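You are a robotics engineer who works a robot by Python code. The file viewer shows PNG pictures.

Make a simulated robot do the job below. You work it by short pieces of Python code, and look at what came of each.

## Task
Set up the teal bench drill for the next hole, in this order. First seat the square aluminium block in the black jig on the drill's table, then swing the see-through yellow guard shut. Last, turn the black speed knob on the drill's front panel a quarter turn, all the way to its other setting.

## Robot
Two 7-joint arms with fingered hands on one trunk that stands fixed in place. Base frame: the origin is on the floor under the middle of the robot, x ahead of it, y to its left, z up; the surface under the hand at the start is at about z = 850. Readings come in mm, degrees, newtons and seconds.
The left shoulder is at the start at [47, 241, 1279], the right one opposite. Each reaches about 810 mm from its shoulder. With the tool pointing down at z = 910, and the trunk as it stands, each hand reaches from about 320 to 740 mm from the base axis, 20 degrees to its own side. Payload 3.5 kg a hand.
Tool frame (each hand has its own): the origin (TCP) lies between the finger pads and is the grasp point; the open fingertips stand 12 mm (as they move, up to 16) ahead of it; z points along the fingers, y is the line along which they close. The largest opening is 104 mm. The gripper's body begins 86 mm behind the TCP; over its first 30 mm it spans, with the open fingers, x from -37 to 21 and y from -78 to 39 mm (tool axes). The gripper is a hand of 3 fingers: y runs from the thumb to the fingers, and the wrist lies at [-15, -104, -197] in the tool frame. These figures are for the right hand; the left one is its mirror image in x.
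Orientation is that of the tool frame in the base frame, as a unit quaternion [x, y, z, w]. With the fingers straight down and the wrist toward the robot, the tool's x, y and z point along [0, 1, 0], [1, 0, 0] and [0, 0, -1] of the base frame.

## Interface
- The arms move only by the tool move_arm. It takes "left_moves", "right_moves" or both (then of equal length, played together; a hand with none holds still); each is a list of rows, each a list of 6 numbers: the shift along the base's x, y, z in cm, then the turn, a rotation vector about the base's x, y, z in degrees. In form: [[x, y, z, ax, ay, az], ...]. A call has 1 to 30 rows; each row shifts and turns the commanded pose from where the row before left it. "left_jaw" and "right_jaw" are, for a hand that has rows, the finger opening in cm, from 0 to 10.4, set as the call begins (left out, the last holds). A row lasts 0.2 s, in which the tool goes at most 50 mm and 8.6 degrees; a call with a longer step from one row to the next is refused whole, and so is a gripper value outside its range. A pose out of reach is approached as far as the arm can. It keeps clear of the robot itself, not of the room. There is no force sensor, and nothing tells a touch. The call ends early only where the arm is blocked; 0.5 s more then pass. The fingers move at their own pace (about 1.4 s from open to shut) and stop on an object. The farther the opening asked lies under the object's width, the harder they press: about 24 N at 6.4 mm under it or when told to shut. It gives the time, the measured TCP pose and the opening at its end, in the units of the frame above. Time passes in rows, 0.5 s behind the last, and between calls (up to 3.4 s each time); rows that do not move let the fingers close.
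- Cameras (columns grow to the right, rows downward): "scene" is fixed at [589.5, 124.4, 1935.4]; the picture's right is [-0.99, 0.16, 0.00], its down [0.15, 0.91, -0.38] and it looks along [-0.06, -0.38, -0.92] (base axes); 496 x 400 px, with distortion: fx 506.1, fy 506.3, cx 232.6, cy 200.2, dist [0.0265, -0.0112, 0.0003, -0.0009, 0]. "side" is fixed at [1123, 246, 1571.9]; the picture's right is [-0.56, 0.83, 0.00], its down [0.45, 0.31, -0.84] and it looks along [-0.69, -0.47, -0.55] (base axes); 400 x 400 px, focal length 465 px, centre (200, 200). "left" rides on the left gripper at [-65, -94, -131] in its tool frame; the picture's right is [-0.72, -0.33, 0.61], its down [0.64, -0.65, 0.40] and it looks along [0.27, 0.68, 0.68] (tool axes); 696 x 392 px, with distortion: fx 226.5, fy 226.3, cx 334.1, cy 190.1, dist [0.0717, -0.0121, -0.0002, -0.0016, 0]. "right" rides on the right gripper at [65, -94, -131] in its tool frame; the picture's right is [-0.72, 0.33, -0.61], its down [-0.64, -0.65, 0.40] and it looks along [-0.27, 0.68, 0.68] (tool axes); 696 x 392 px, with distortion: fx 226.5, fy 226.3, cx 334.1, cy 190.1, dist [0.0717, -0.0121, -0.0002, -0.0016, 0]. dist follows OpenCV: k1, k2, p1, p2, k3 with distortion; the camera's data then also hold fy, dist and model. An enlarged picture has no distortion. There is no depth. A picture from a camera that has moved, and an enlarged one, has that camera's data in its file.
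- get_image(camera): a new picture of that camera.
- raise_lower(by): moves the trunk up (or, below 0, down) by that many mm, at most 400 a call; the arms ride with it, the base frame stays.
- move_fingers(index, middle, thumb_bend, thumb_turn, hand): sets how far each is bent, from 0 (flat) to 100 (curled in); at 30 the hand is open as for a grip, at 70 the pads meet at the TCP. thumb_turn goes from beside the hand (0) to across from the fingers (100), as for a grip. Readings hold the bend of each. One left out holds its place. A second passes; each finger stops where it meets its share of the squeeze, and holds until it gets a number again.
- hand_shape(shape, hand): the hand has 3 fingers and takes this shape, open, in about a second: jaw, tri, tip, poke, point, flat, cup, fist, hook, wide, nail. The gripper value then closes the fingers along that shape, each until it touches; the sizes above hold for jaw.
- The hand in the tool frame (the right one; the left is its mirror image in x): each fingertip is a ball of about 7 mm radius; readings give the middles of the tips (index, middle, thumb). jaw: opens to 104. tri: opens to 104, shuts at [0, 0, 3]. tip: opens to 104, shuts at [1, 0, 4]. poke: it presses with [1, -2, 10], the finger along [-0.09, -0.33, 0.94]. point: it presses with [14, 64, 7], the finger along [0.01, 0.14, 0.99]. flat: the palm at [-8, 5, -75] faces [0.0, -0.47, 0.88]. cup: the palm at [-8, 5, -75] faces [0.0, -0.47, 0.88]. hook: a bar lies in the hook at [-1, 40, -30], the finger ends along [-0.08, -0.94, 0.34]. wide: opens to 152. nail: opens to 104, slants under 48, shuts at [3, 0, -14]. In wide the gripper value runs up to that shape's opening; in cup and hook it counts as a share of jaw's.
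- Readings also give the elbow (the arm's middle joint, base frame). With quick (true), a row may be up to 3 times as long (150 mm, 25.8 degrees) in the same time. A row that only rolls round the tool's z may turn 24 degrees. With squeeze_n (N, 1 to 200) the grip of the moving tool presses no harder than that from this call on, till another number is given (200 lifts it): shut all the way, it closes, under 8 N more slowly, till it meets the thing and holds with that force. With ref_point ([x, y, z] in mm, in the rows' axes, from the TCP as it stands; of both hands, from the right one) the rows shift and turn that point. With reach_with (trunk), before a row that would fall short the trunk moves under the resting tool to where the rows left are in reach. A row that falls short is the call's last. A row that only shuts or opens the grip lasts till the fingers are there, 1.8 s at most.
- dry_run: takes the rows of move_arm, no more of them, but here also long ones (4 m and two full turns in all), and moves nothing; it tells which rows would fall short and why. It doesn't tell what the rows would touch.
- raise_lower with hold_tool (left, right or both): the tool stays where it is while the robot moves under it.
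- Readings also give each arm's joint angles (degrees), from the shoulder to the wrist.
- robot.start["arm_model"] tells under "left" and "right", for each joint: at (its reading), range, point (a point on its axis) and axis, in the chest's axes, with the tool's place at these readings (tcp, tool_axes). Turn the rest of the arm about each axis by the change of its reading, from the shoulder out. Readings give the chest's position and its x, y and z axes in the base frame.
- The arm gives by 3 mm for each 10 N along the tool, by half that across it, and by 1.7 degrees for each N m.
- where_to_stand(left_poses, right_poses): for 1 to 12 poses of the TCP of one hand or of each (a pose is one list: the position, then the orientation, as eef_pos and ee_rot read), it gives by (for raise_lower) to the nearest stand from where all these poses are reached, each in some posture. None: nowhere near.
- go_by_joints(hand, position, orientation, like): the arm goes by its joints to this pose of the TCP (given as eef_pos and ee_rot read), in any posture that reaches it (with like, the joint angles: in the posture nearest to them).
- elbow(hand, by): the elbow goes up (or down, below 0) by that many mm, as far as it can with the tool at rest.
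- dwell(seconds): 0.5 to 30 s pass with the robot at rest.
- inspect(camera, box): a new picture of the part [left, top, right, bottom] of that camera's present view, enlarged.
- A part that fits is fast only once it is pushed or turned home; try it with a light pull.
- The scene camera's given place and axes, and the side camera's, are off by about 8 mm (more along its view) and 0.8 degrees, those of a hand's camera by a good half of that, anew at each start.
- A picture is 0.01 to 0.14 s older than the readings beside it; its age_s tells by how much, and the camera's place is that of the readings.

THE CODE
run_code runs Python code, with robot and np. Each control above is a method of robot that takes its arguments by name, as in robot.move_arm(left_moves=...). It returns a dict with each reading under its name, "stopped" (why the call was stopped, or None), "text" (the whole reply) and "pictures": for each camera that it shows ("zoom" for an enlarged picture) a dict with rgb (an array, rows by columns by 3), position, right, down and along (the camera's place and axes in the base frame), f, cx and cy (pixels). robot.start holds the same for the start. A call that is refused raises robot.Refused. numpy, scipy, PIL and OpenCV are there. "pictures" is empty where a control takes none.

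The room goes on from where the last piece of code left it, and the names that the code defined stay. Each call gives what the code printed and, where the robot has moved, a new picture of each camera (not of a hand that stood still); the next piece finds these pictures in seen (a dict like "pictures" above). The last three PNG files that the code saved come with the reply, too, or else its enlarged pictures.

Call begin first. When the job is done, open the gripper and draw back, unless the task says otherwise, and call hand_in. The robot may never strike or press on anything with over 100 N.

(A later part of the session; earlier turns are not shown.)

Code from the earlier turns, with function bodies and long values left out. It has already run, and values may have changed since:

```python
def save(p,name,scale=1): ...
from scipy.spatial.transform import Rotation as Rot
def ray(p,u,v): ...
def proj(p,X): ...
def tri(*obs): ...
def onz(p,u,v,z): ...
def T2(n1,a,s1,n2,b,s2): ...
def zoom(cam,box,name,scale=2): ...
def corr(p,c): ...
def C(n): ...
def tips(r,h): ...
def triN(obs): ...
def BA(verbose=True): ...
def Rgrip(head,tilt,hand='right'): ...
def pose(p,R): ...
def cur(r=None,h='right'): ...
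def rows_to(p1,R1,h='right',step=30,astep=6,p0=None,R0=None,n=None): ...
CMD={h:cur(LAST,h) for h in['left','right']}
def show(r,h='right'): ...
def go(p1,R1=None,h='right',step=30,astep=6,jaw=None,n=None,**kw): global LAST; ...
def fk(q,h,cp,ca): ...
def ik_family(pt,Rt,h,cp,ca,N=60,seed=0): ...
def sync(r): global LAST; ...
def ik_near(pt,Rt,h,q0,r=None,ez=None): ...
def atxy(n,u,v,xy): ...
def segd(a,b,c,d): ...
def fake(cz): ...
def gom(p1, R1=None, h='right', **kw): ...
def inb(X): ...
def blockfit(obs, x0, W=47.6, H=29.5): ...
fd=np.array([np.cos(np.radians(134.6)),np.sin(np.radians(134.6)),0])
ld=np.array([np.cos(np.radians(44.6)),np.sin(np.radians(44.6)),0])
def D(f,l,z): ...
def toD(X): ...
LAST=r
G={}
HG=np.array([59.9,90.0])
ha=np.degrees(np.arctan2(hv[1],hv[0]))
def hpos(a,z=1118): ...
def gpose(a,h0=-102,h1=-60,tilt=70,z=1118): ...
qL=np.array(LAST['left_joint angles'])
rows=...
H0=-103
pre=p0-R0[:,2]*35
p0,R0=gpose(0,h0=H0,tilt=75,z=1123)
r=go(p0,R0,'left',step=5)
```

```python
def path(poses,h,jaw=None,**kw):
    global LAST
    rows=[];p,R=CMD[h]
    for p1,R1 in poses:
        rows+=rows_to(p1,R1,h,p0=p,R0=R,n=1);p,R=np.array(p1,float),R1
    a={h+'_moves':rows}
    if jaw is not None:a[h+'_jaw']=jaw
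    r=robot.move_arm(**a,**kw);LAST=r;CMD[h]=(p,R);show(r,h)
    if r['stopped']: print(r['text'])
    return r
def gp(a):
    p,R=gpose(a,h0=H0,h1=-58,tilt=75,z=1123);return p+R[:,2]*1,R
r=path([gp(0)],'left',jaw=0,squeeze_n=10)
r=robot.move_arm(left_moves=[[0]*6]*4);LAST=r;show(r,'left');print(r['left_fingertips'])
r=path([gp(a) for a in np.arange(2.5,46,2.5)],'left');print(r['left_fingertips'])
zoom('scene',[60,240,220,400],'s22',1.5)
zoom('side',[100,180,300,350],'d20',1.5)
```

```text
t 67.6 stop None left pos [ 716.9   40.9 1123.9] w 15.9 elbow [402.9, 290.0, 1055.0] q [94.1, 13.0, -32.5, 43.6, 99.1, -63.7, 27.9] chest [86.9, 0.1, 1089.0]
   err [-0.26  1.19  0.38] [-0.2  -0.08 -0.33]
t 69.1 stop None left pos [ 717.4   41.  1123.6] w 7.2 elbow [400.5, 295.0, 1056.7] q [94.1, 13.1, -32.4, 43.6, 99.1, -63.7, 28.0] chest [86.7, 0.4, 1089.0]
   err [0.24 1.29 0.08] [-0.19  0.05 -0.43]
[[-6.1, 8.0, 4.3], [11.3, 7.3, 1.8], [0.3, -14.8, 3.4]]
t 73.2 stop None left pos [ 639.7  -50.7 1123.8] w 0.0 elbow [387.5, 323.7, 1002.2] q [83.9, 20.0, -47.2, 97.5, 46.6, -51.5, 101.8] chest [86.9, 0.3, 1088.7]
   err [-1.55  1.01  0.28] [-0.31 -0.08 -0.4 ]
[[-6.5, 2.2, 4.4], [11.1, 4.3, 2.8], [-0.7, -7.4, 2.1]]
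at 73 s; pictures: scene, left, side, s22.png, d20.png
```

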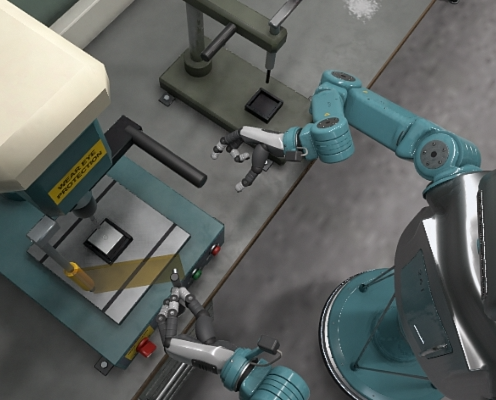

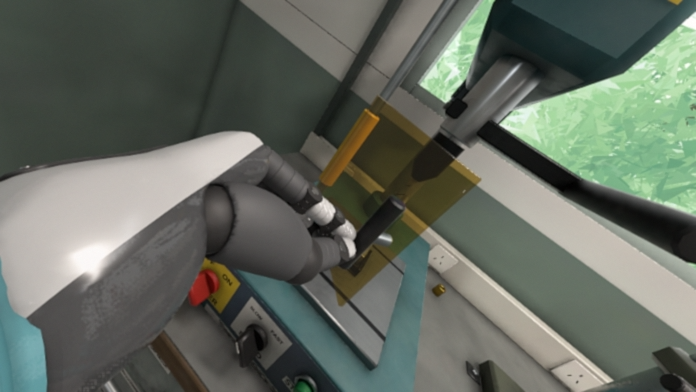

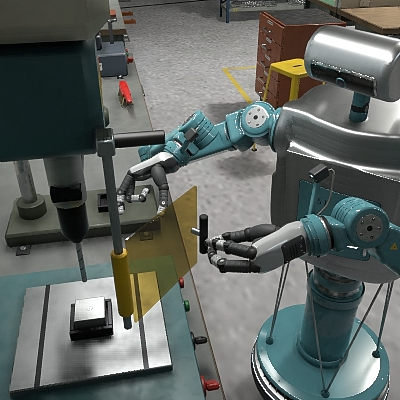

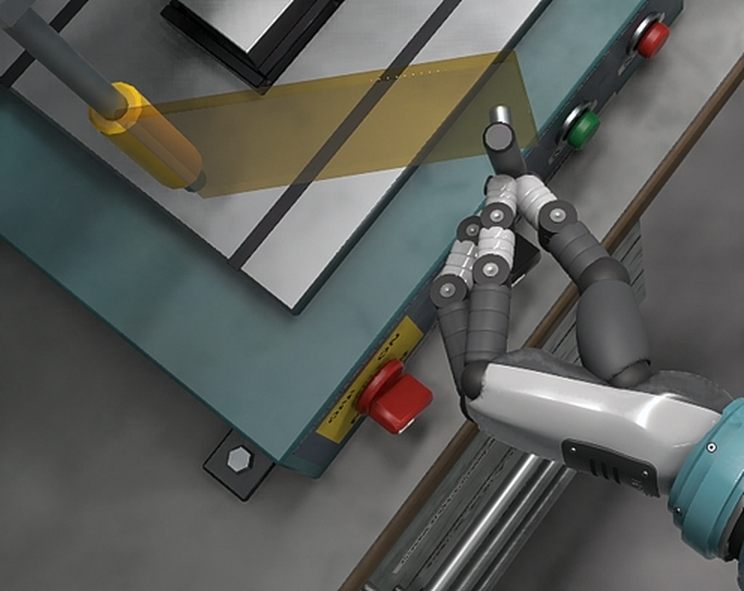

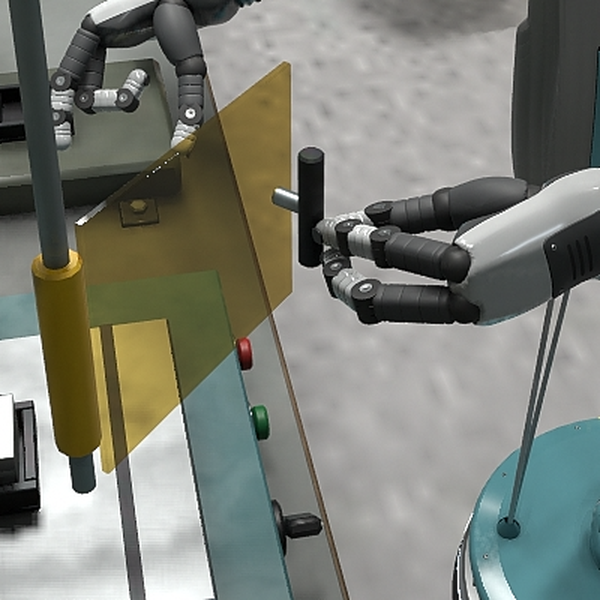

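```python
def gang(X): d=toD(X)[:2]-HG;return ha-np.degrees(np.arctan2(d[1],d[0])),np.linalg.norm(d)
X,e=triN([('s22',498,136),('d20',311,154)]);print(toD(X),e,gang(X))
X2,e=triN([('s22',515,51),('d20',288,62)]);print(toD(X2),e)
print([toD(t) for t in tips(LAST,'left')])
```

```text
[ 187.02    3.07 1170.97] [0.03 0.03] (np.float64(50.89275830506352), np.float64(153.99919392586503))
[ 179.7   -22.4  1210.47] [0.39 0.39]
[array([ 193.2 ,   15.23, 1128.97]), array([ 196.76,   20.51, 1112.36]), array([ 201.89,    9.74, 1123.94])]
at 73 s; pictures: none, as the robot has not moved
```

```python
def gq(a,deep=2):
    hd=-80+( -52+80)*(a-51)/(95-51)
    R=Rgrip(hd,75,'left');fwd=np.array([np.cos(np.radians(hd)),np.sin(np.radians(hd)),0])
    return hpos(a,1121)+fwd*deep,R
p,R=gq(51,-20)
r=go(p,R,'left',n=3,jaw=3.0)
r=robot.move_arm(left_moves=[[0]*6]*2);LAST=r;show(r,'left')
r=go(*gq(51),'left',step=6)
r=path([gq(51)],'left',jaw=1.2,squeeze_n=8);print(r['left_fingertips'])
zoom('scene',[130,245,210,315],'s23',1.5)
r=path([gq(a) for a in np.arange(53,86,2.)],'left');print(r['left_fingertips'])
zoom('scene',[60,190,220,330],'s24',1.5)
zoom('side',[70,130,240,340],'d21',1.5)
```

```text
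t 74.4 stop None left pos [ 633.7  -47.6 1119.1] w 28.6 elbow [381.6, 325.5, 993.1] q [82.4, 20.2, -46.9, 100.7, 42.5, -53.6, 105.4] chest [87.0, 0.2, 1088.7]
   err [-0.46  2.04 -1.9 ] [-0.29 -0.18 -0.48]
t 74.8 stop None left pos [ 633.6  -47.7 1119.4] w 28.6 elbow [382.2, 325.8, 995.3] q [82.5, 20.2, -46.9, 100.7, 42.6, -53.6, 105.3] chest [87.0, 0.2, 1088.7]
   err [-0.56  1.94 -1.6 ] [-0.29 -0.18 -0.48]
t 76.1 stop None left pos [ 638.8  -69.7 1119.1] w 28.6 elbow [391.1, 310.1, 999.8] q [83.7, 17.2, -48.8, 97.8, 40.4, -52.8, 106.6] chest [86.9, 0.3, 1089.1]
   err [ 0.82  1.61 -1.9 ] [-0.29 -0.18 -0.48]
t 77.2 stop None left pos [ 638.8  -69.8 1119.1] w 16.4 elbow [391.1, 310.1, 999.8] q [83.7, 17.2, -48.8, 97.8, 40.4, -52.8, 106.6] chest [86.9, 0.1, 1089.1]
   err [ 0.82  1.51 -1.9 ] [-0.11 -0.12 -0.41]
[[-6.0, 13.0, 2.7], [10.6, 14.8, 2.2], [-0.3, -12.3, 2.2]]
t 81.1 stop None left pos [ 647.  -161.8 1120.4] w 10.3 elbow [405.1, 197.2, 1033.9] q [91.9, -3.1, -62.2, 86.9, 8.7, -71.8, 137.1] chest [86.9, 0.3, 1089.0]
   err [-1.26 -0.81 -0.6 ] [-0.13 -0.27 -0.53]
[[-4.6, 12.9, 4.0], [11.4, 13.1, 4.0], [0.4, -13.9, 3.0]]
at 81 s; pictures: scene, left, side, s23.png, s24.png, d21.png
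```

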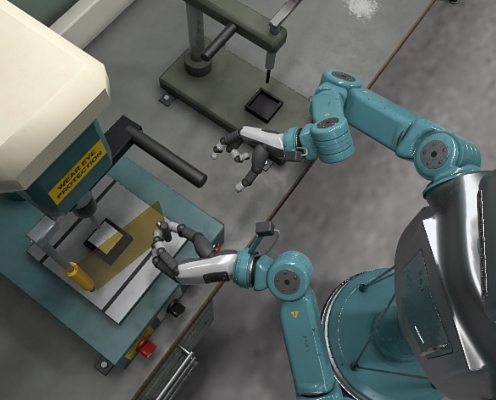

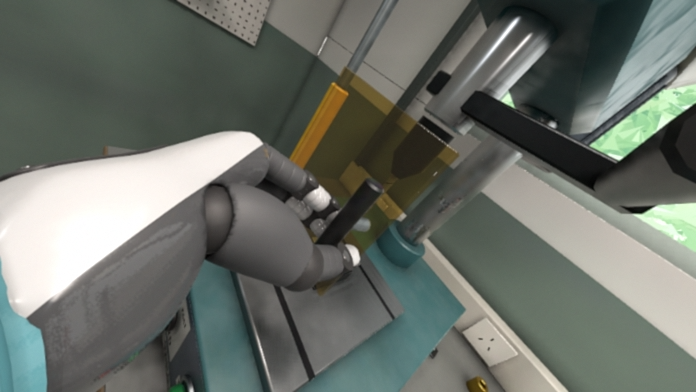

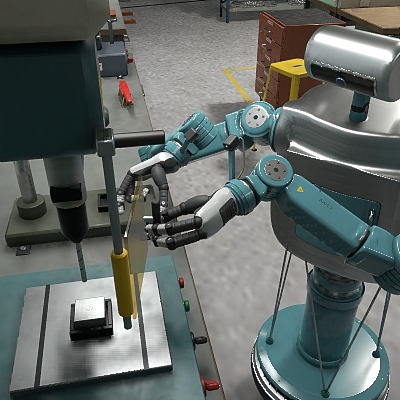

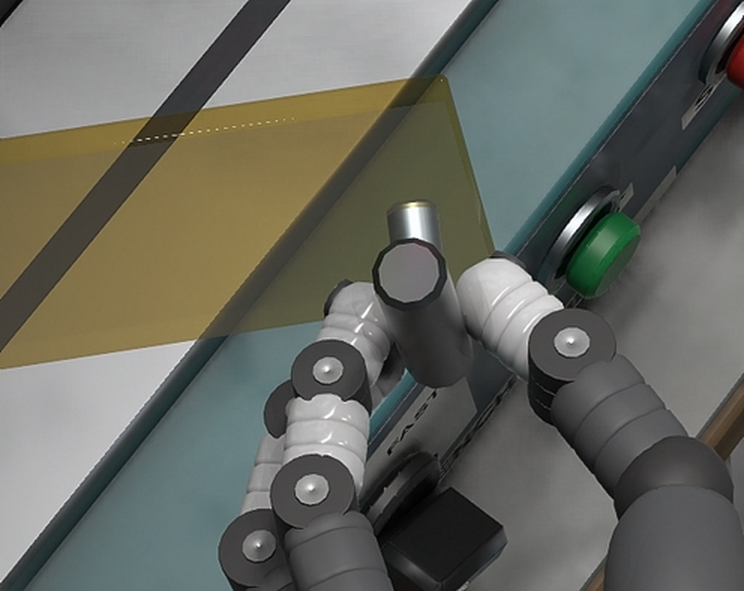

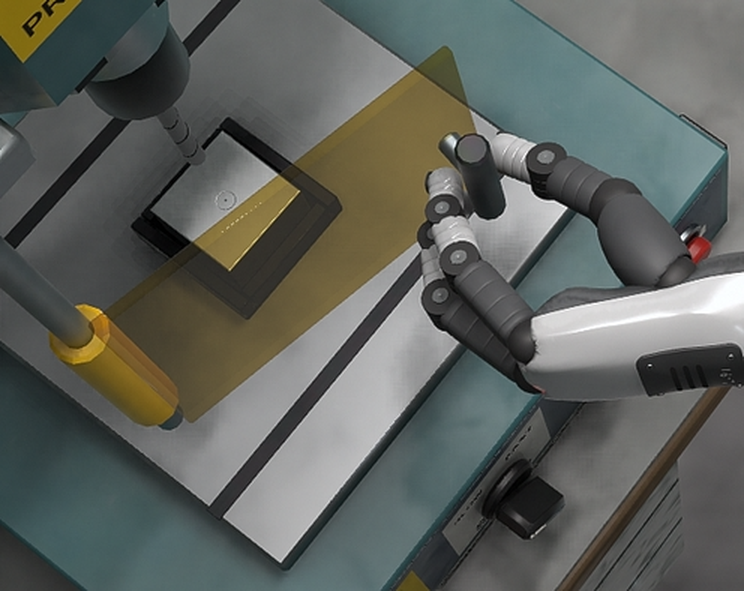

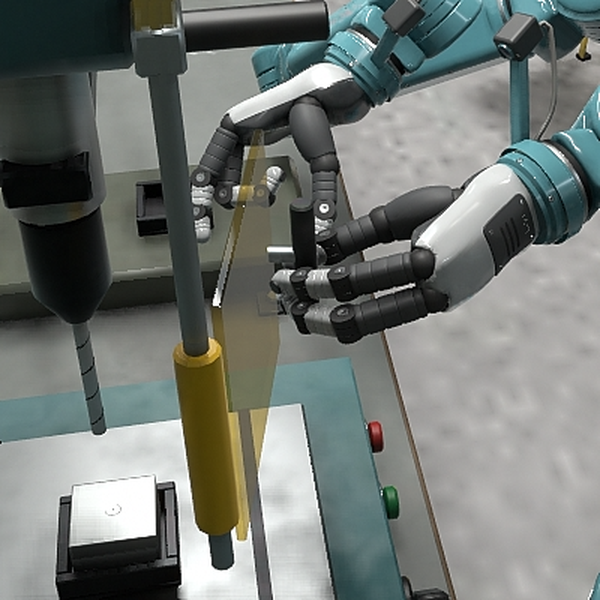

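```python
X,e=triN([('s24',472,150),('d21',302,204)]);print(toD(X),e,gang(X))
X2,e=triN([('s24',446,46),('d21',259,131)]);print(toD(X2),e)
r=path([gq(a) for a in np.arange(86.5,97.1,1.5)],'left');print(r['left_fingertips'],[toD(t) for t in tips(r,'left')])
zoom('scene',[60,170,220,310],'s25',1.5)
zoom('side',[70,130,240,340],'d22',1.5)
```

```text
[ 120.82  -52.1  1170.3 ] [0.14 0.14] (np.float64(83.31972917609308), np.float64(154.60674834022882))
[ 100.39  -69.1  1209.56] [0.75 0.75]
t 83.3 stop None left pos [ 664.1 -188.3 1118.5] w 10.3 elbow [397.1, 163.5, 1091.0] q [103.6, -9.4, -75.9, 74.1, 12.6, -73.4, 152.9] chest [85.9, 0.8, 1090.6]
   err [-0.09  0.8  -2.5 ] [-0.19 -0.23 -0.55]
[[-5.6, 12.9, 3.0], [11.4, 13.1, 4.0], [0.4, -13.9, 3.0]] [array([  78.52,  -49.86, 1123.17]), array([  81.83,  -49.31, 1106.47]), array([  82.77,  -76.36, 1117.34])]
at 83 s; pictures: scene, left, side, s25.png, d22.png
```

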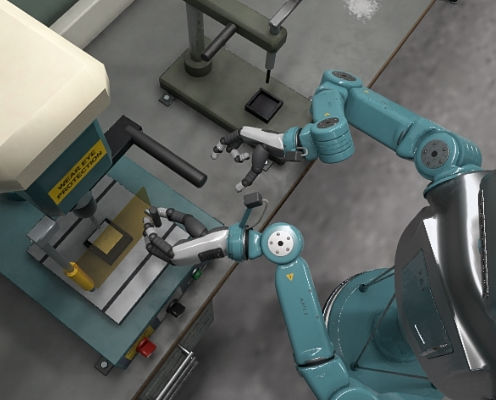

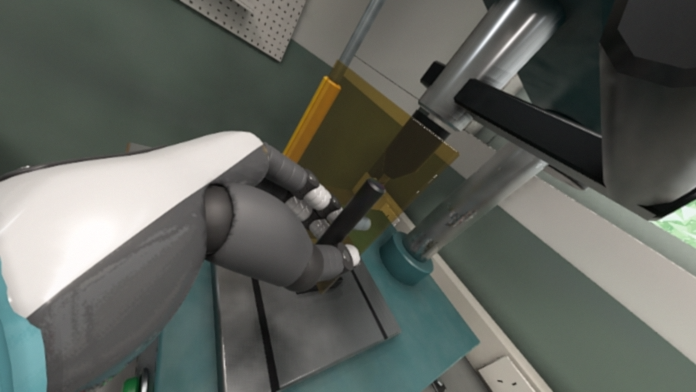

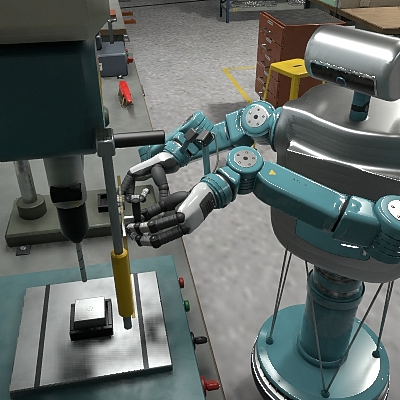

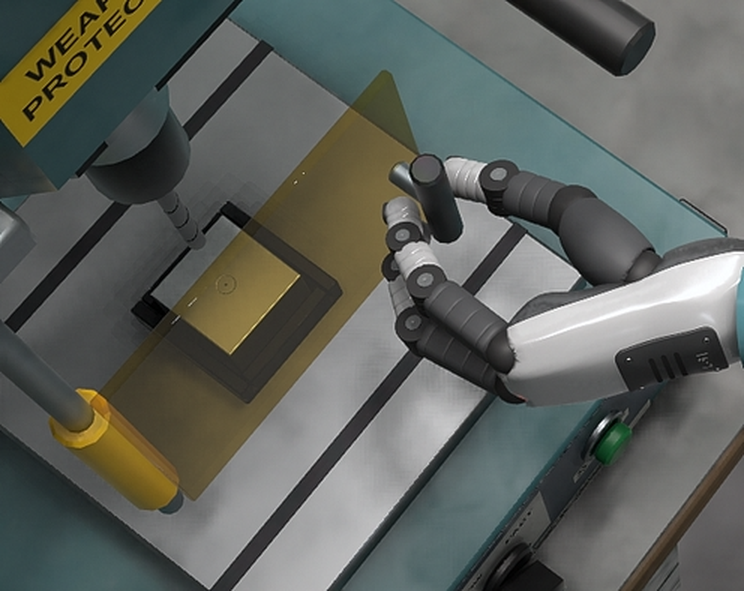

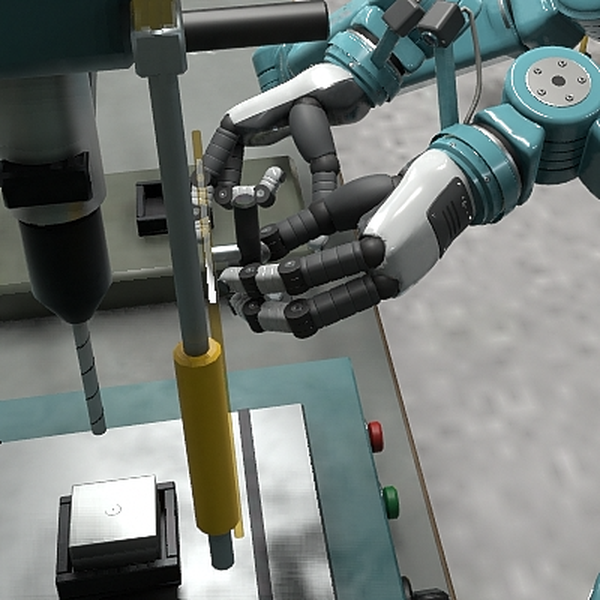

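```python
X,e=triN([('s25',426,168),('d22',246,200)]);print(toD(X),e,gang(X))
X2,e=triN([('s25',386,70),('d22',197,131)]);print(toD(X2),e)
zoom('scene',[120,175,180,235],'s26',1.5)
r=path([gq(a) for a in [97.7,98.4]],'left');print(r['left_fingertips'],[toD(t) for t in tips(r,'left')])
zoom('scene',[120,175,180,235],'s27',1.5)
```

```text
[  90.2   -62.04 1170.51] [0.47 0.47] (np.float64(95.25310572971632), np.float64(155.02833709381113))
[  67.31  -74.17 1210.18] [0.7 0.7]
t 84.1 stop None left pos [ 666.1 -188.8 1119.7] w 11.3 elbow [396.1, 160.2, 1107.6] q [106.4, -9.9, -79.0, 72.6, 15.0, -73.5, 155.9] chest [84.9, 0.5, 1089.7]
   err [-0.32  3.34 -1.3 ] [-0.46 -0.35 -0.33]
[[-6.3, 11.5, 2.4], [11.4, 13.1, 4.0], [0.4, -13.9, 3.0]] [array([  77.54,  -50.04, 1125.2 ]), array([  80.26,  -48.21, 1107.66]), array([  80.74,  -75.26, 1118.57])]
at 84 s; pictures: scene, side, s26.png, s27.png
```

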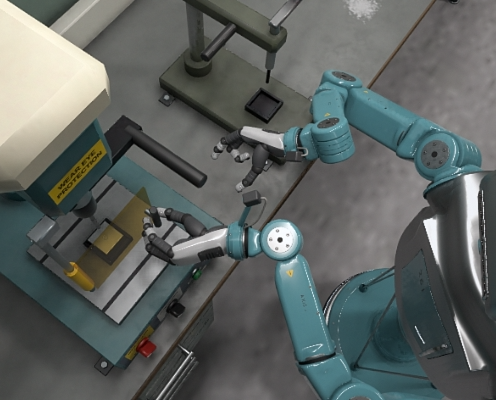

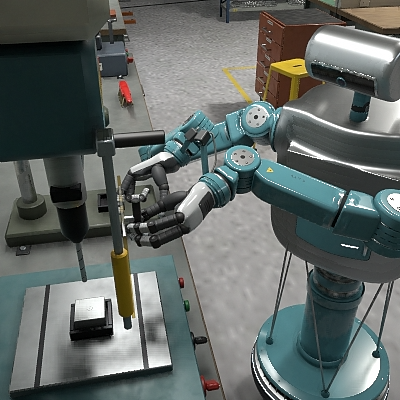

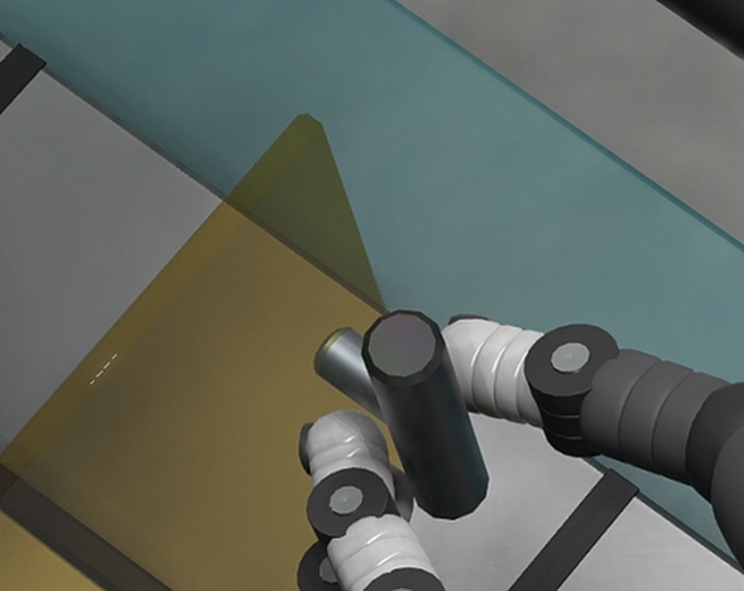

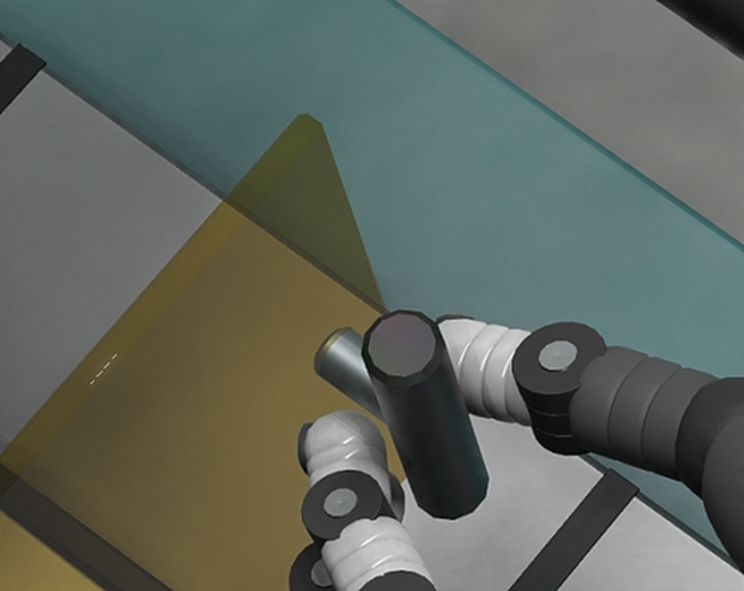

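```python
p,R=gq(97.0)
r=go(p,R,'left',n=1,jaw=4.0)
r=robot.move_arm(left_moves=[[0]*6]*3);LAST=r;show(r,'left');print(r['left_fingertips'])
r=go(p+fd*40+ld*3,R,'left',step=8)
r=go(D(200,-10,1100),Rgrip(-50,80,'left'),'left',step=20)
zoom('scene',[120,175,180,235],'s28',1.5)
for nm,o in [('mark_out',[('s19',506,537),('l4',402,362)]),('mark_in',[('s19',571,478),('l4',471,383)]),('plateTL',[('s19',87,513),('l4',248,167)]),('plateBL',[('s19',166,625),('l4',354,353)]),('plateBR',[('s19',593,76),('l4',765,323)]),
  ('face_a',[('s19',386,381),('l4',441,259)]),('face_b',[('s19',532,252),('l4',596,303)]),('face_c',[('s19',654,344),('l4',592,383)]),('face_d',[('s19',506,473),('l4',433,336)])]:
    X,e=triN(o);G[nm]=X;print(nm,toD(X),e)
```

```text
t 84.9 stop None left pos [ 662.4 -189.1 1120.4] w 39.3 elbow [399.9, 166.8, 1113.2] q [108.4, -8.6, -81.2, 74.2, 17.3, -72.8, 157.8] chest [85.7, 0.6, 1087.9]
   err [-1.79 -0.   -0.6 ] [-0.31 -0.17 -0.38]
t 86.0 stop None left pos [ 663.8 -184.7 1120. ] w 38.9 elbow [400.5, 167.3, 1108.8] q [108.4, -8.6, -81.2, 74.1, 17.3, -73.0, 157.8] chest [86.1, 1.0, 1087.8]
   err [-0.39  4.4  -1.  ] [-0.32 -0.29  0.01]
[[-6.3, 27.1, 3.9], [12.3, 27.0, 3.7], [0.9, -29.0, 2.8]]
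t 87.5 stop None left pos [ 639.7 -157.8 1119.4] w 38.5 elbow [408.7, 200.0, 1106.0] q [107.3, -2.0, -80.1, 87.1, 16.9, -79.1, 158.4] chest [86.2, -0.1, 1088.4]
   err [ 1.46  0.71 -1.6 ] [-0.44 -0.21 -0.42]
t 89.0 stop None left pos [ 620.1  -67.9 1096.6] w 38.5 elbow [403.8, 285.6, 1035.6] q [93.4, 13.9, -72.8, 109.7, 5.2, -83.1, 155.6] chest [86.3, -0.4, 1087.9]
   err [ 0.15  1.22 -3.4 ] [-0.17 -0.23 -0.59]
mark_out [190.35  28.35 922.9 ] [0.92 0.92]
mark_in [190.29  19.01 913.27] [0.88 0.88]
plateTL [159.94  52.84 947.16] [0.73 0.73]
plateBL [159.73  52.78 874.6 ] [0.97 0.97]
plateBR [159.03 -19.08 873.73] [0.85 0.85]
face_a [171.23  23.48 926.15] [0.53 0.53]
face_b [171.03   2.38 905.51] [0.39 0.39]
face_c [186.61   2.01 903.35] [0.38 0.38]
face_d [186.46  23.37 924.57] [0.67 0.67]
at 89 s; pictures: scene, left, side, s28.png
```

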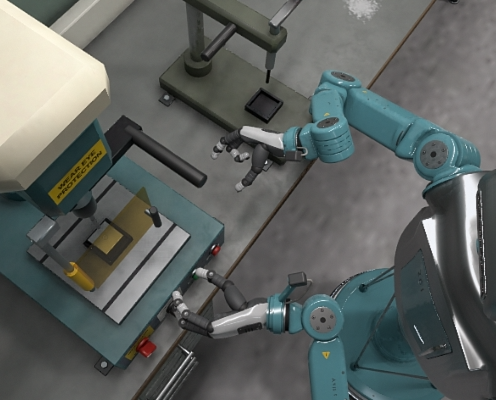

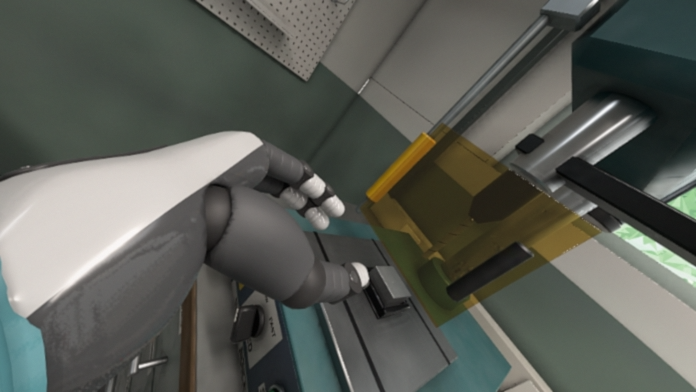

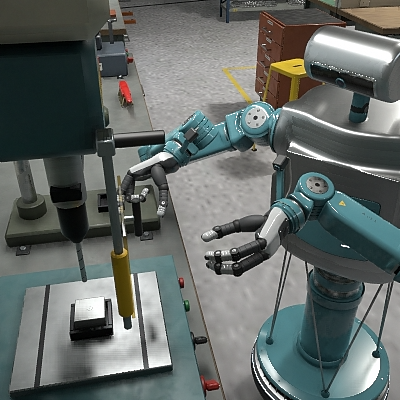

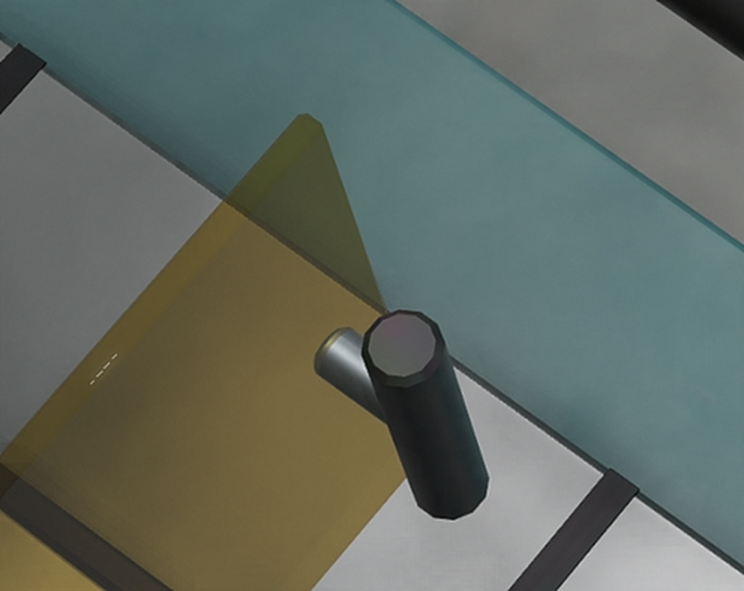

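```python
for uv in[(990,467),(755,785),(990,510)]: print(toD(onz(C('s18'),uv[0]/2,uv[1]/2,851)))
KN=np.array([16.9,910.6])
def kpose(roll,f=181.5):
    R=Rgrip(-45.4,90,'left');R=Rot.from_rotvec(R[:,2]*np.radians(roll)).as_matrix()@R
    return D(f,KN[0],KN[1]),R
p,R=kpose(-45);print('thumb dir (f,l,z)',[-R[:,1]@fd,-R[:,1]@ld,-R[2,1]])
qL=np.array(LAST['left_joint angles']);q=qL
for ro in[-45,-20,0,20,45,52]:
    q,pts,c=ik_near(*kpose(ro),'left',q);print(ro,q.round(),pts[3].round(),pts[5].round(),toD(pts[5]).round(),round(c,2))
w1=(D(260,10,1030),kpose(-20)[1]);w2=kpose(-45,240)
rows=rows_to(*w1,'left')+rows_to(*w2,'left',p0=w1[0],R0=w1[1])+rows_to(*kpose(-45),'left',p0=w2[0],R0=w2[1])+rows_to(*kpose(50),'left',p0=kpose(-45)[0],R0=kpose(-45)[1],astep=8)
print(len(rows),robot.dry_run(left_moves=rows)['text'])
```

```text
[203.38  12.43 851.  ]
[205.31 131.87 851.  ]
[211.77  23.04 851.  ]
thumb dir (f,l,z) [np.float64(6.879403475418768e-17), np.float64(-0.7071067811865475), np.float64(0.7071067811865476)]
-45 [ 56.   4. -53.  97.  -5. -68. 172.] [319. 240. 868.] [453.  18. 974.] [379. -68. 974.] 0.01
-20 [ 57.   7. -62.  95. -25. -64. 170.] [320. 250. 869.] [440.   5. 932.] [379. -86. 932.] 0.0
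0 [ 58.   8. -69.  90. -41. -62. 170.] [324. 258. 873.] [439.   4. 896.] [379. -88. 896.] 0.0
20 [ 61.  10. -76.  85. -56. -60. 171.] [330. 265. 881.] [447.  12. 861.] [379. -76. 861.] 0.0
45 [ 65.  11. -84.  77. -74. -60. 172.] [342. 272. 896.] [469.  33. 826.] [379. -46. 826.] 0.0
52 [ 66.  12. -87.  74. -79. -61. 172.] [345. 274. 900.] [476.  40. 819.] [379. -36. 819.] 0.0
23 every row is in reach
left fingertips at the last pose, as now bent (base frame): [[664.0, -56.0, 934.0], [674.0, -47.0, 923.0], [642.0, -76.0, 888.0]]
at 89 s; pictures: scene, side
```

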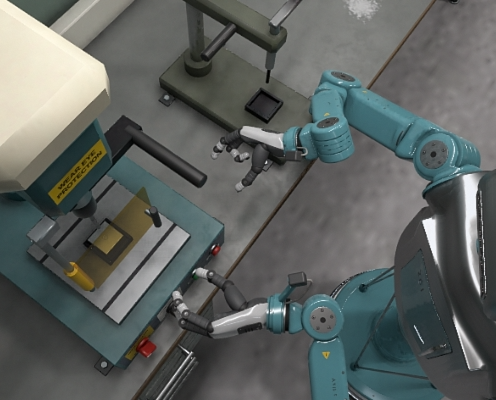

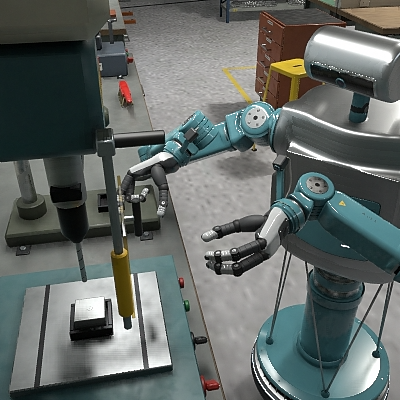

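```python
r=go(D(260,10,1030),kpose(-20)[1],'left',step=20)
r=robot.hand_shape(shape='tri',hand='left');LAST=r
r=go(D(260,17,960),kpose(-40)[1],'left',step=15,jaw=3.0)
r=go(*kpose(-45,225),'left',step=12)
print(r['left_fingertips'],[toD(t) for t in tips(r,'left')])
zoom('scene',[150,280,240,360],'s29',1.5)
zoom('side',[170,290,280,400],'d23',1.5)
zoom('left',[280,150,430,330],'l6',1.5)
```

```text
t 90.4 stop None left pos [ 592.9  -11.3 1030.1] w 38.5 elbow [338.7, 289.0, 896.5] q [61.9, 13.5, -55.4, 122.2, -11.5, -85.3, 157.6] chest [86.1, -0.1, 1088.6]
   err [0.84 1.05 0.1 ] [-0.26 -0.47 -0.39]
t 92.8 stop None left pos [595.5  -4.7 959.4] w 33.2 elbow [291.4, 275.8, 848.8] q [48.8, 11.0, -46.5, 120.2, -5.7, -79.7, 162.1] chest [86.2, -0.2, 1088.3]
   err [-1.54  2.74 -0.6 ] [-0.03 -0.72 -0.3 ]
t 94.4 stop None left pos [620.1 -31.4 909. ] w 31.5 elbow [290.0, 259.9, 844.0] q [47.2, 7.7, -47.9, 108.8, -6.9, -70.6, 166.7] chest [86.5, -0.2, 1087.9]
   err [-1.45  1.03 -1.6 ] [-0.08 -0.6  -0.2 ]
[[-8.8, 21.2, 4.1], [8.6, 21.9, 4.0], [0.6, -23.4, 2.7]] [array([222.5 ,  37.85, 900.41]), array([222.54,  26.12, 887.53]), array([224.24,  -0.49, 925.03])]
at 94 s; pictures: scene, left, side, s29.png, d23.png, l6.png
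```

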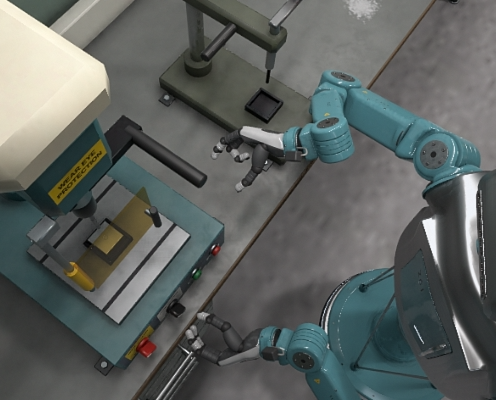

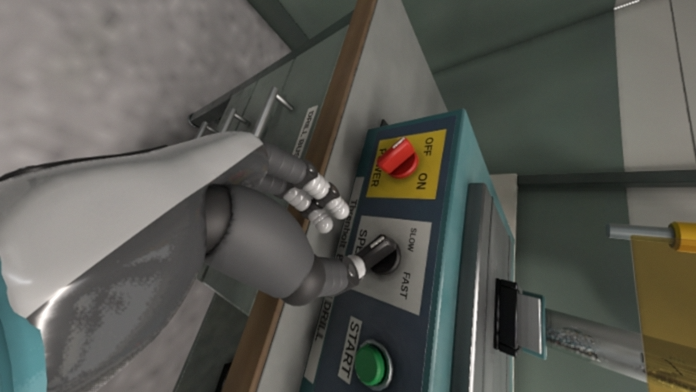

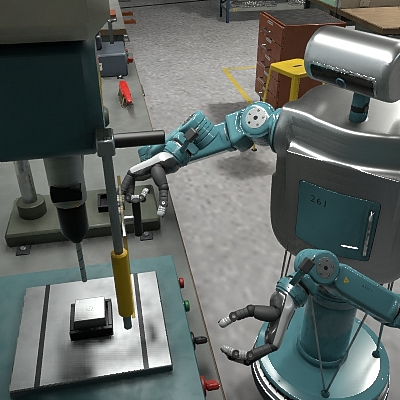

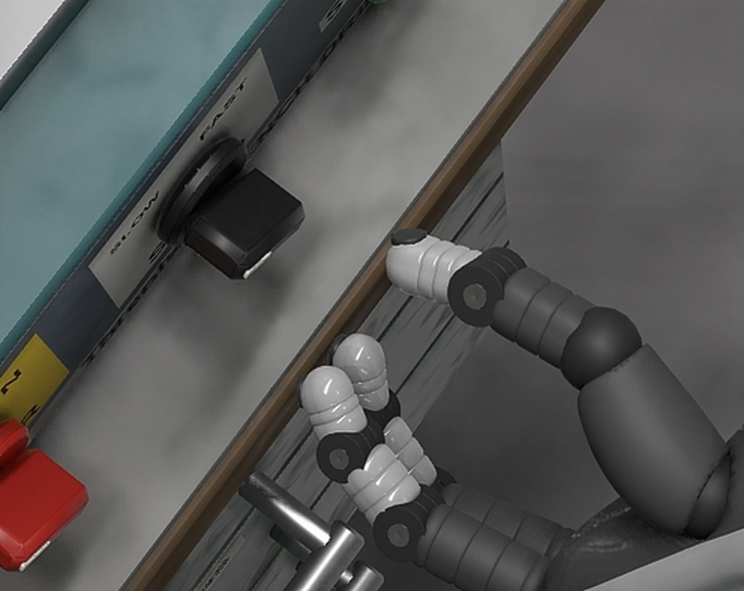

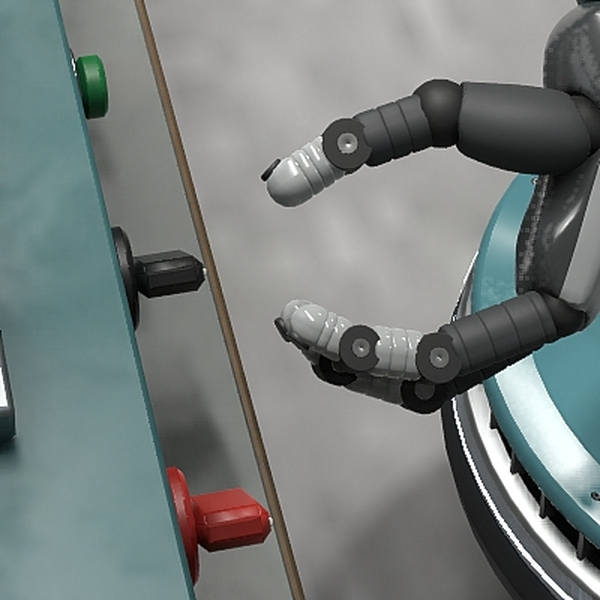

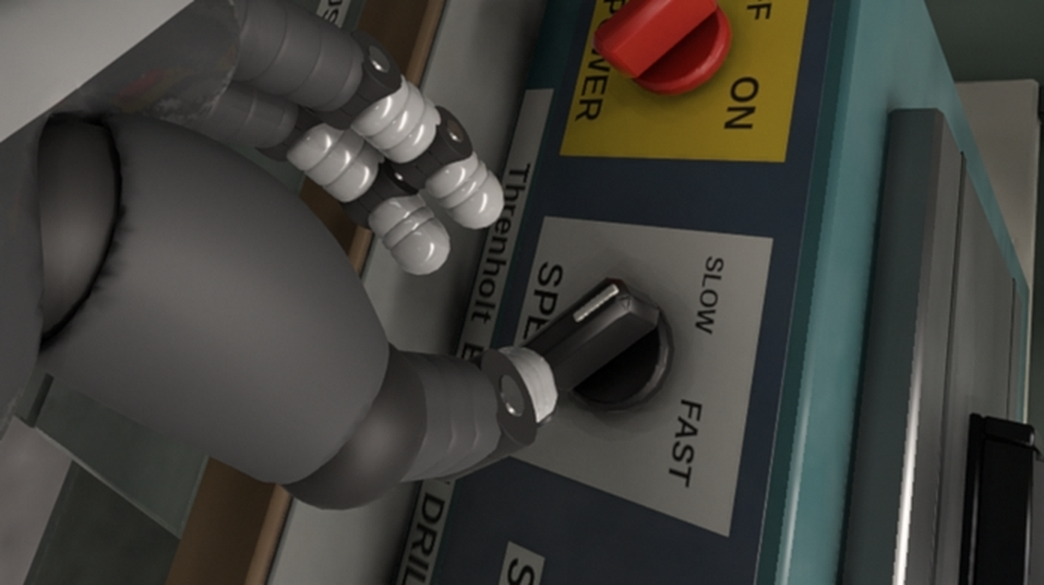

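```python
ti=toD(triN([('s29',326,390),('d23',303,325),('l6',476,200)])[0]);tm=toD(triN([('s29',359,358),('l6',421,246)])[0]);tt=toD(triN([('s29',412,262),('d23',290,183)])[0])
print(ti,tm,tt,((ti+tm)/2+tt)/2,toD(CMD['left'][0]))
for nm,o in [('mark_out',[('s19',506,537),('l4',402,362),('l6',615,287)]),('mark_in',[('s19',571,478),('l4',471,383),('l6',577,318)]),('plateTL',[('s19',87,513),('l4',248,167),('l6',772,238)]),('plateBL',[('s19',166,625),('l4',354,353),('l6',544,216)]),('plateTR',[('l4',700,108),('l6',728,535)])]:
    X,e=triN(o);print(nm,toD(X),e, toD(triN([o[0],o[-1]])[0]))
```

```text
[222.44  37.27 902.37] [223.16  24.98 888.19] [224.07  -0.79 929.02] [223.43  15.17 912.15] [225.   16.9 910.6]
mark_out [190.64  28.72 923.79] [1.23 0.81 0.89] [190.11  28.71 923.89]
mark_in [190.8   19.4  915.07] [1.19 1.03 1.06] [190.22  19.5  915.31]
plateTL [160.45  53.17 948.36] [1.1  0.75 0.97] [160.03  53.28 948.62]
plateBL [160.18  53.17 875.85] [1.35 0.89 1.06] [159.7   53.22 876.05]
plateTR [160.79 -18.49 948.63] [0.62 0.62] [160.79 -18.49 948.63]
at 94 s; pictures: none, as the robot has not moved
```

```python
KN=np.array([18.0,910.8])
r=go(*kpose(-45,195),'left',step=8)
r=go(*kpose(-45,180.5),'left',step=4)
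print([toD(t) for t in tips(r,'left')])
zoom('side',[170,300,250,380],'d24',1.5)
r=path([kpose(-45,180.5)],'left',jaw=0,squeeze_n=16)
r=robot.move_arm(left_moves=[[0]*6]*3);LAST=r;show(r,'left');print(r['left_fingertips'],[toD(t) for t in tips(r,'left')])
zoom('scene',[150,285,215,345],'s30',1.5)
zoom('left',[290,170,400,310],'l7',1.5)
```

```text
t 95.7 stop None left pos [642.2 -52.6 910.5] w 31.5 elbow [299.8, 237.1, 851.8] q [50.2, 3.4, -47.7, 101.0, -7.3, -67.8, 166.4] chest [86.3, -0.2, 1088.0]
   err [-1.2   0.42 -0.3 ] [-0.16 -0.52 -0.32]
t 96.9 stop None left pos [653.6 -64.3 910.5] w 31.5 elbow [308.7, 226.3, 857.0] q [52.2, 1.8, -48.5, 97.0, -7.3, -66.4, 167.3] chest [86.3, -0.2, 1088.1]
   err [ 0.02 -0.96 -0.3 ] [-0.16 -0.52 -0.32]
[array([175.51,  38.57, 901.86]), array([175.57,  26.82, 889.01]), array([177.33,   0.28, 926.57])]
t 98.9 stop None left pos [653.9 -64.4 910.2] w 7.7 elbow [307.8, 229.0, 856.9] q [52.2, 1.8, -48.5, 96.9, -7.3, -66.5, 167.3] chest [86.4, -0.2, 1088.1]
   err [ 0.32 -1.06 -0.6 ] [-0.22 -0.54 -0.18]
t 99.5 stop None left pos [653.9 -64.4 910.2] w 7.4 elbow [307.8, 227.5, 856.4] q [52.2, 1.8, -48.5, 96.9, -7.3, -66.4, 167.3] chest [86.4, -0.2, 1088.1]
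   err [ 0.32 -1.06 -0.6 ] [-0.22 -0.54 -0.18]
[[-8.8, 8.7, 4.3], [9.3, 9.1, 4.1], [-1.0, -10.7, 2.7]] [array([175.18,  29.85, 910.36]), array([175.3 ,  17.38, 897.23]), array([176.92,  10.58, 918.47])]
at 100 s; pictures: scene, left, side, d24.png, s30.png, l7.png
```

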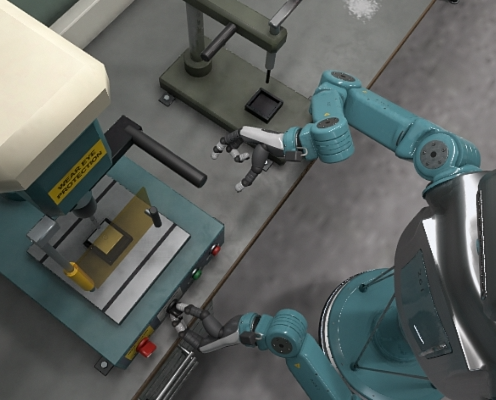

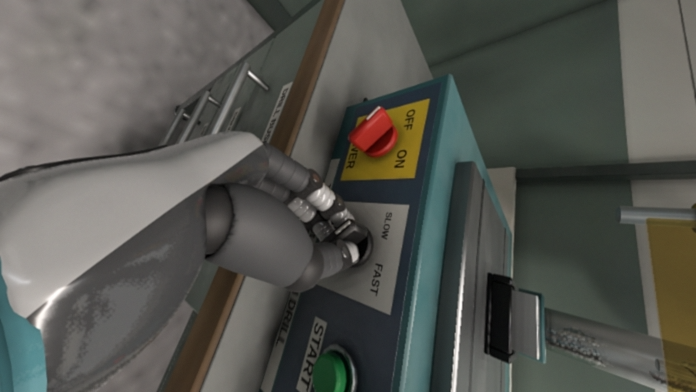

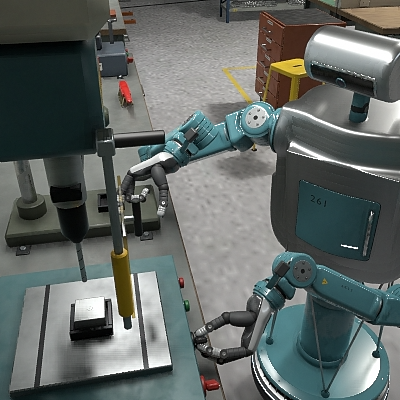

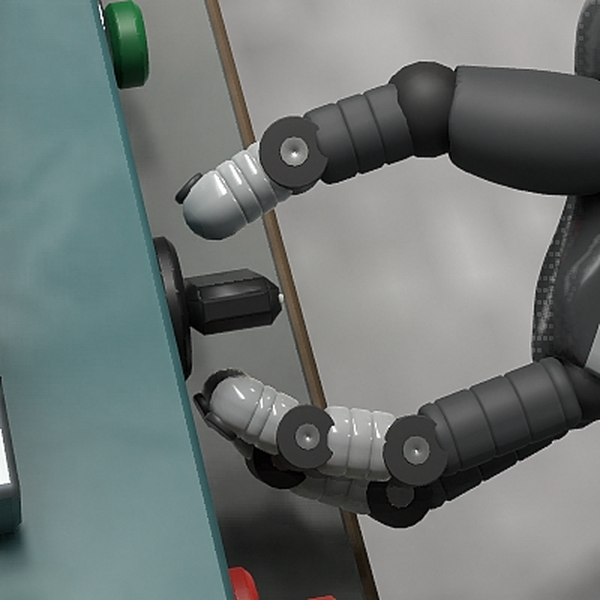

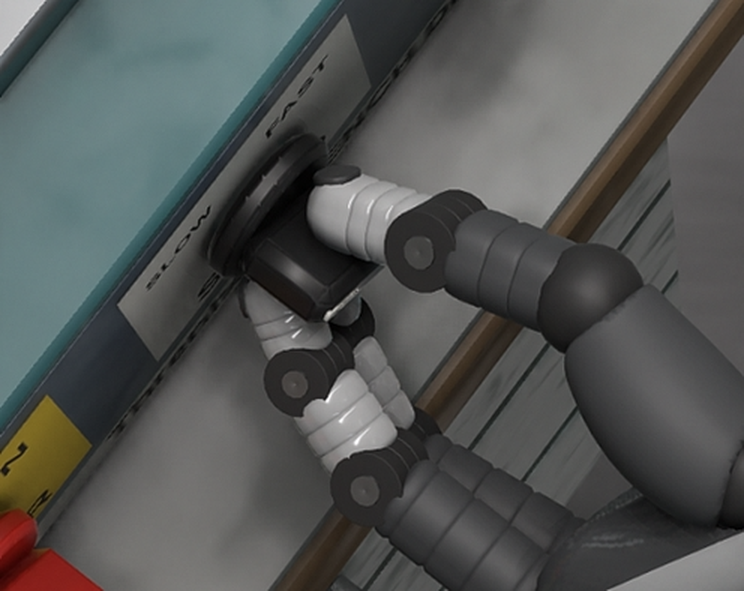

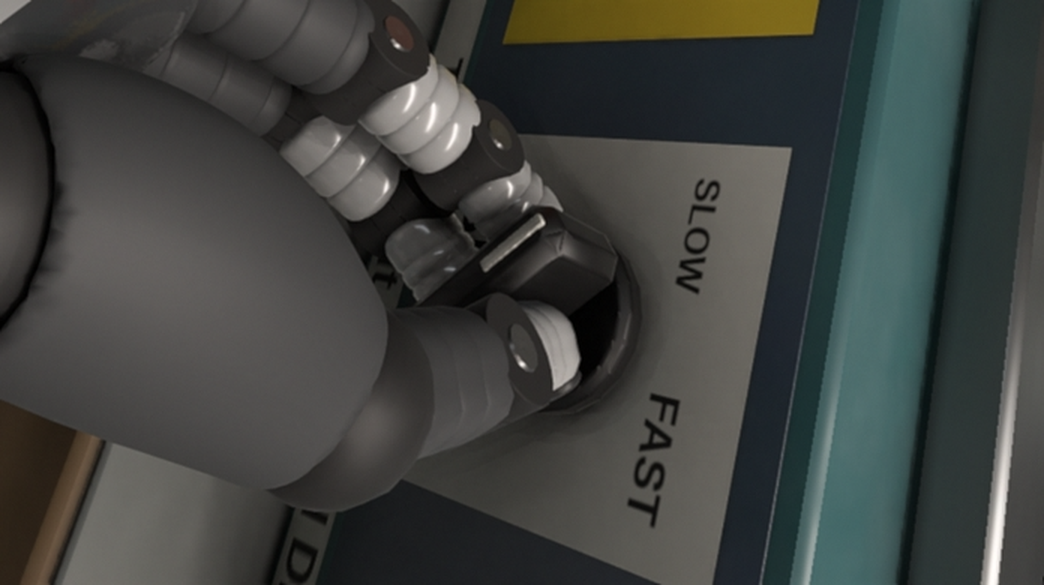

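```python
r=path([kpose(a,180.5) for a in np.arange(-42,1,3.)],'left');print(r['left_fingertips'])
zoom('scene',[150,285,215,345],'s31',1.5)
zoom('left',[290,170,400,310],'l8',1.5)
```

```text
t 102.9 stop None left pos [653.9 -61.3 910.3] w 6.4 elbow [311.5, 252.6, 859.4] q [53.8, 6.7, -63.6, 90.1, -43.8, -57.6, 165.8] chest [86.7, -0.3, 1088.1]
   err [ 0.32  2.04 -0.5 ] [ 0.27 -0.2  -0.22]
[[-8.5, 10.8, 4.7], [9.0, 7.9, 4.2], [-1.0, -10.7, 2.5]]
at 103 s; pictures: scene, left, side, s31.png, l8.png
```

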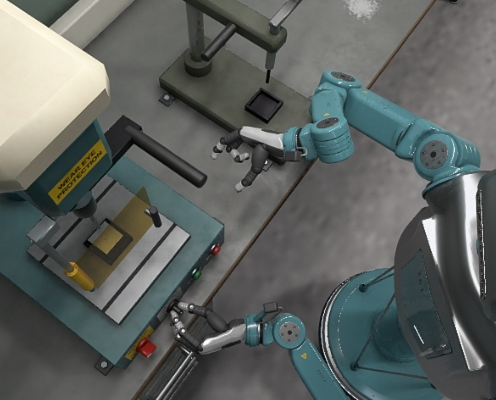

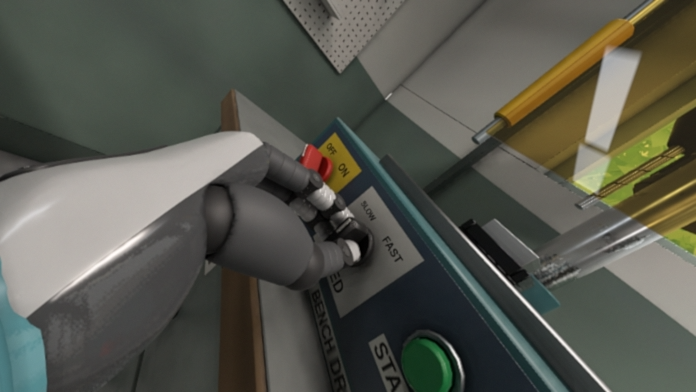

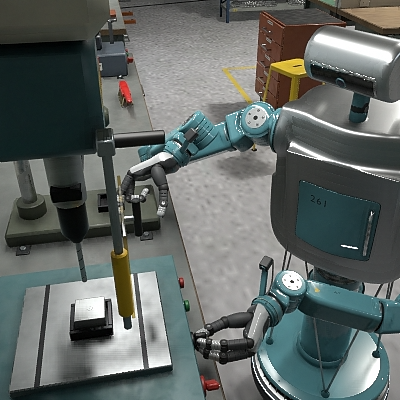

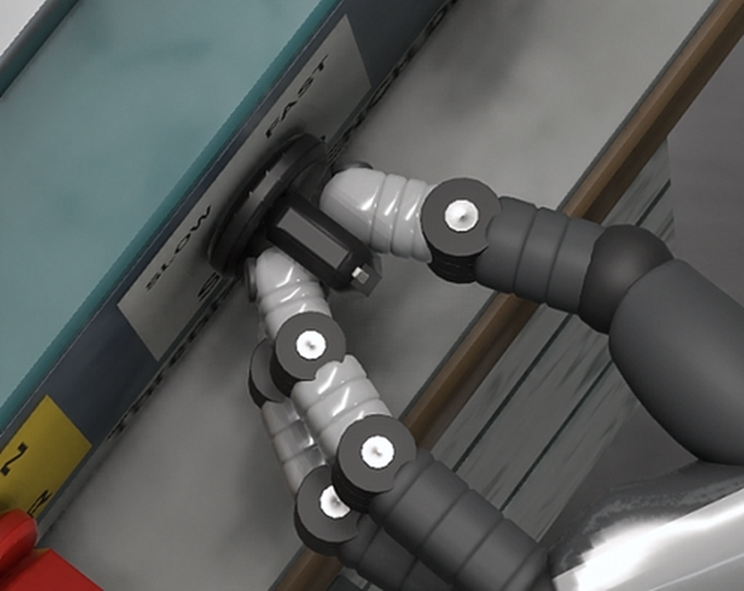

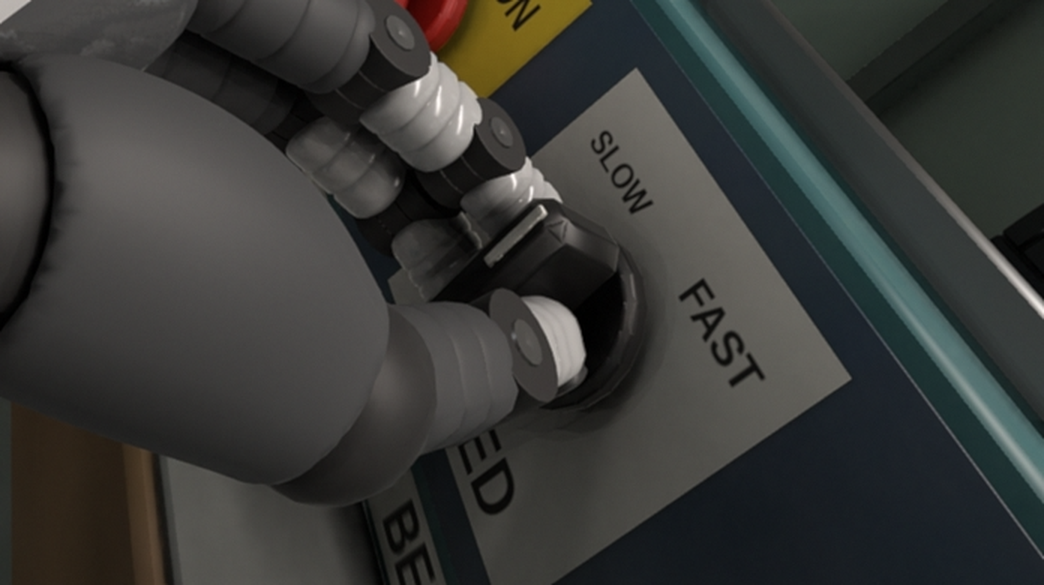

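```python
r=path([kpose(a,180.5) for a in np.arange(3,49,3.)],'left');print(r['left_fingertips'])
zoom('scene',[150,285,215,345],'s32',1.5)
r=path([kpose(a,180.5) for a in [50,52,54]],'left');print(r['left_fingertips'])
zoom('scene',[150,285,215,345],'s33',1.5)
zoom('left',[290,170,400,310],'l9',1.5)
```

```text
t 106.4 stop None left pos [655.3 -61.7 911.8] w 6.2 elbow [327.8, 271.0, 883.0] q [60.7, 11.0, -77.6, 75.1, -83.0, -54.7, 171.9] chest [86.2, -0.2, 1088.9]
   err [1.72 1.64 1.  ] [ 0.19 -0.24 -0.31]
[[-8.5, 10.8, 4.7], [7.6, 9.3, 4.4], [-1.0, -10.7, 2.5]]
t 107.2 stop None left pos [655.6 -61.4 911.6] w 5.6 elbow [334.4, 272.4, 884.1] q [61.9, 11.4, -79.2, 73.4, -86.7, -55.0, 171.9] chest [86.1, -0.1, 1088.9]
   err [2.02 1.94 0.8 ] [ 0.02  0.24 -0.15]
[[-9.3, 11.4, 5.0], [7.5, 8.6, 4.3], [-1.8, -11.0, 3.4]]
at 107 s; pictures: scene, left, side, s32.png, s33.png, l9.png
```

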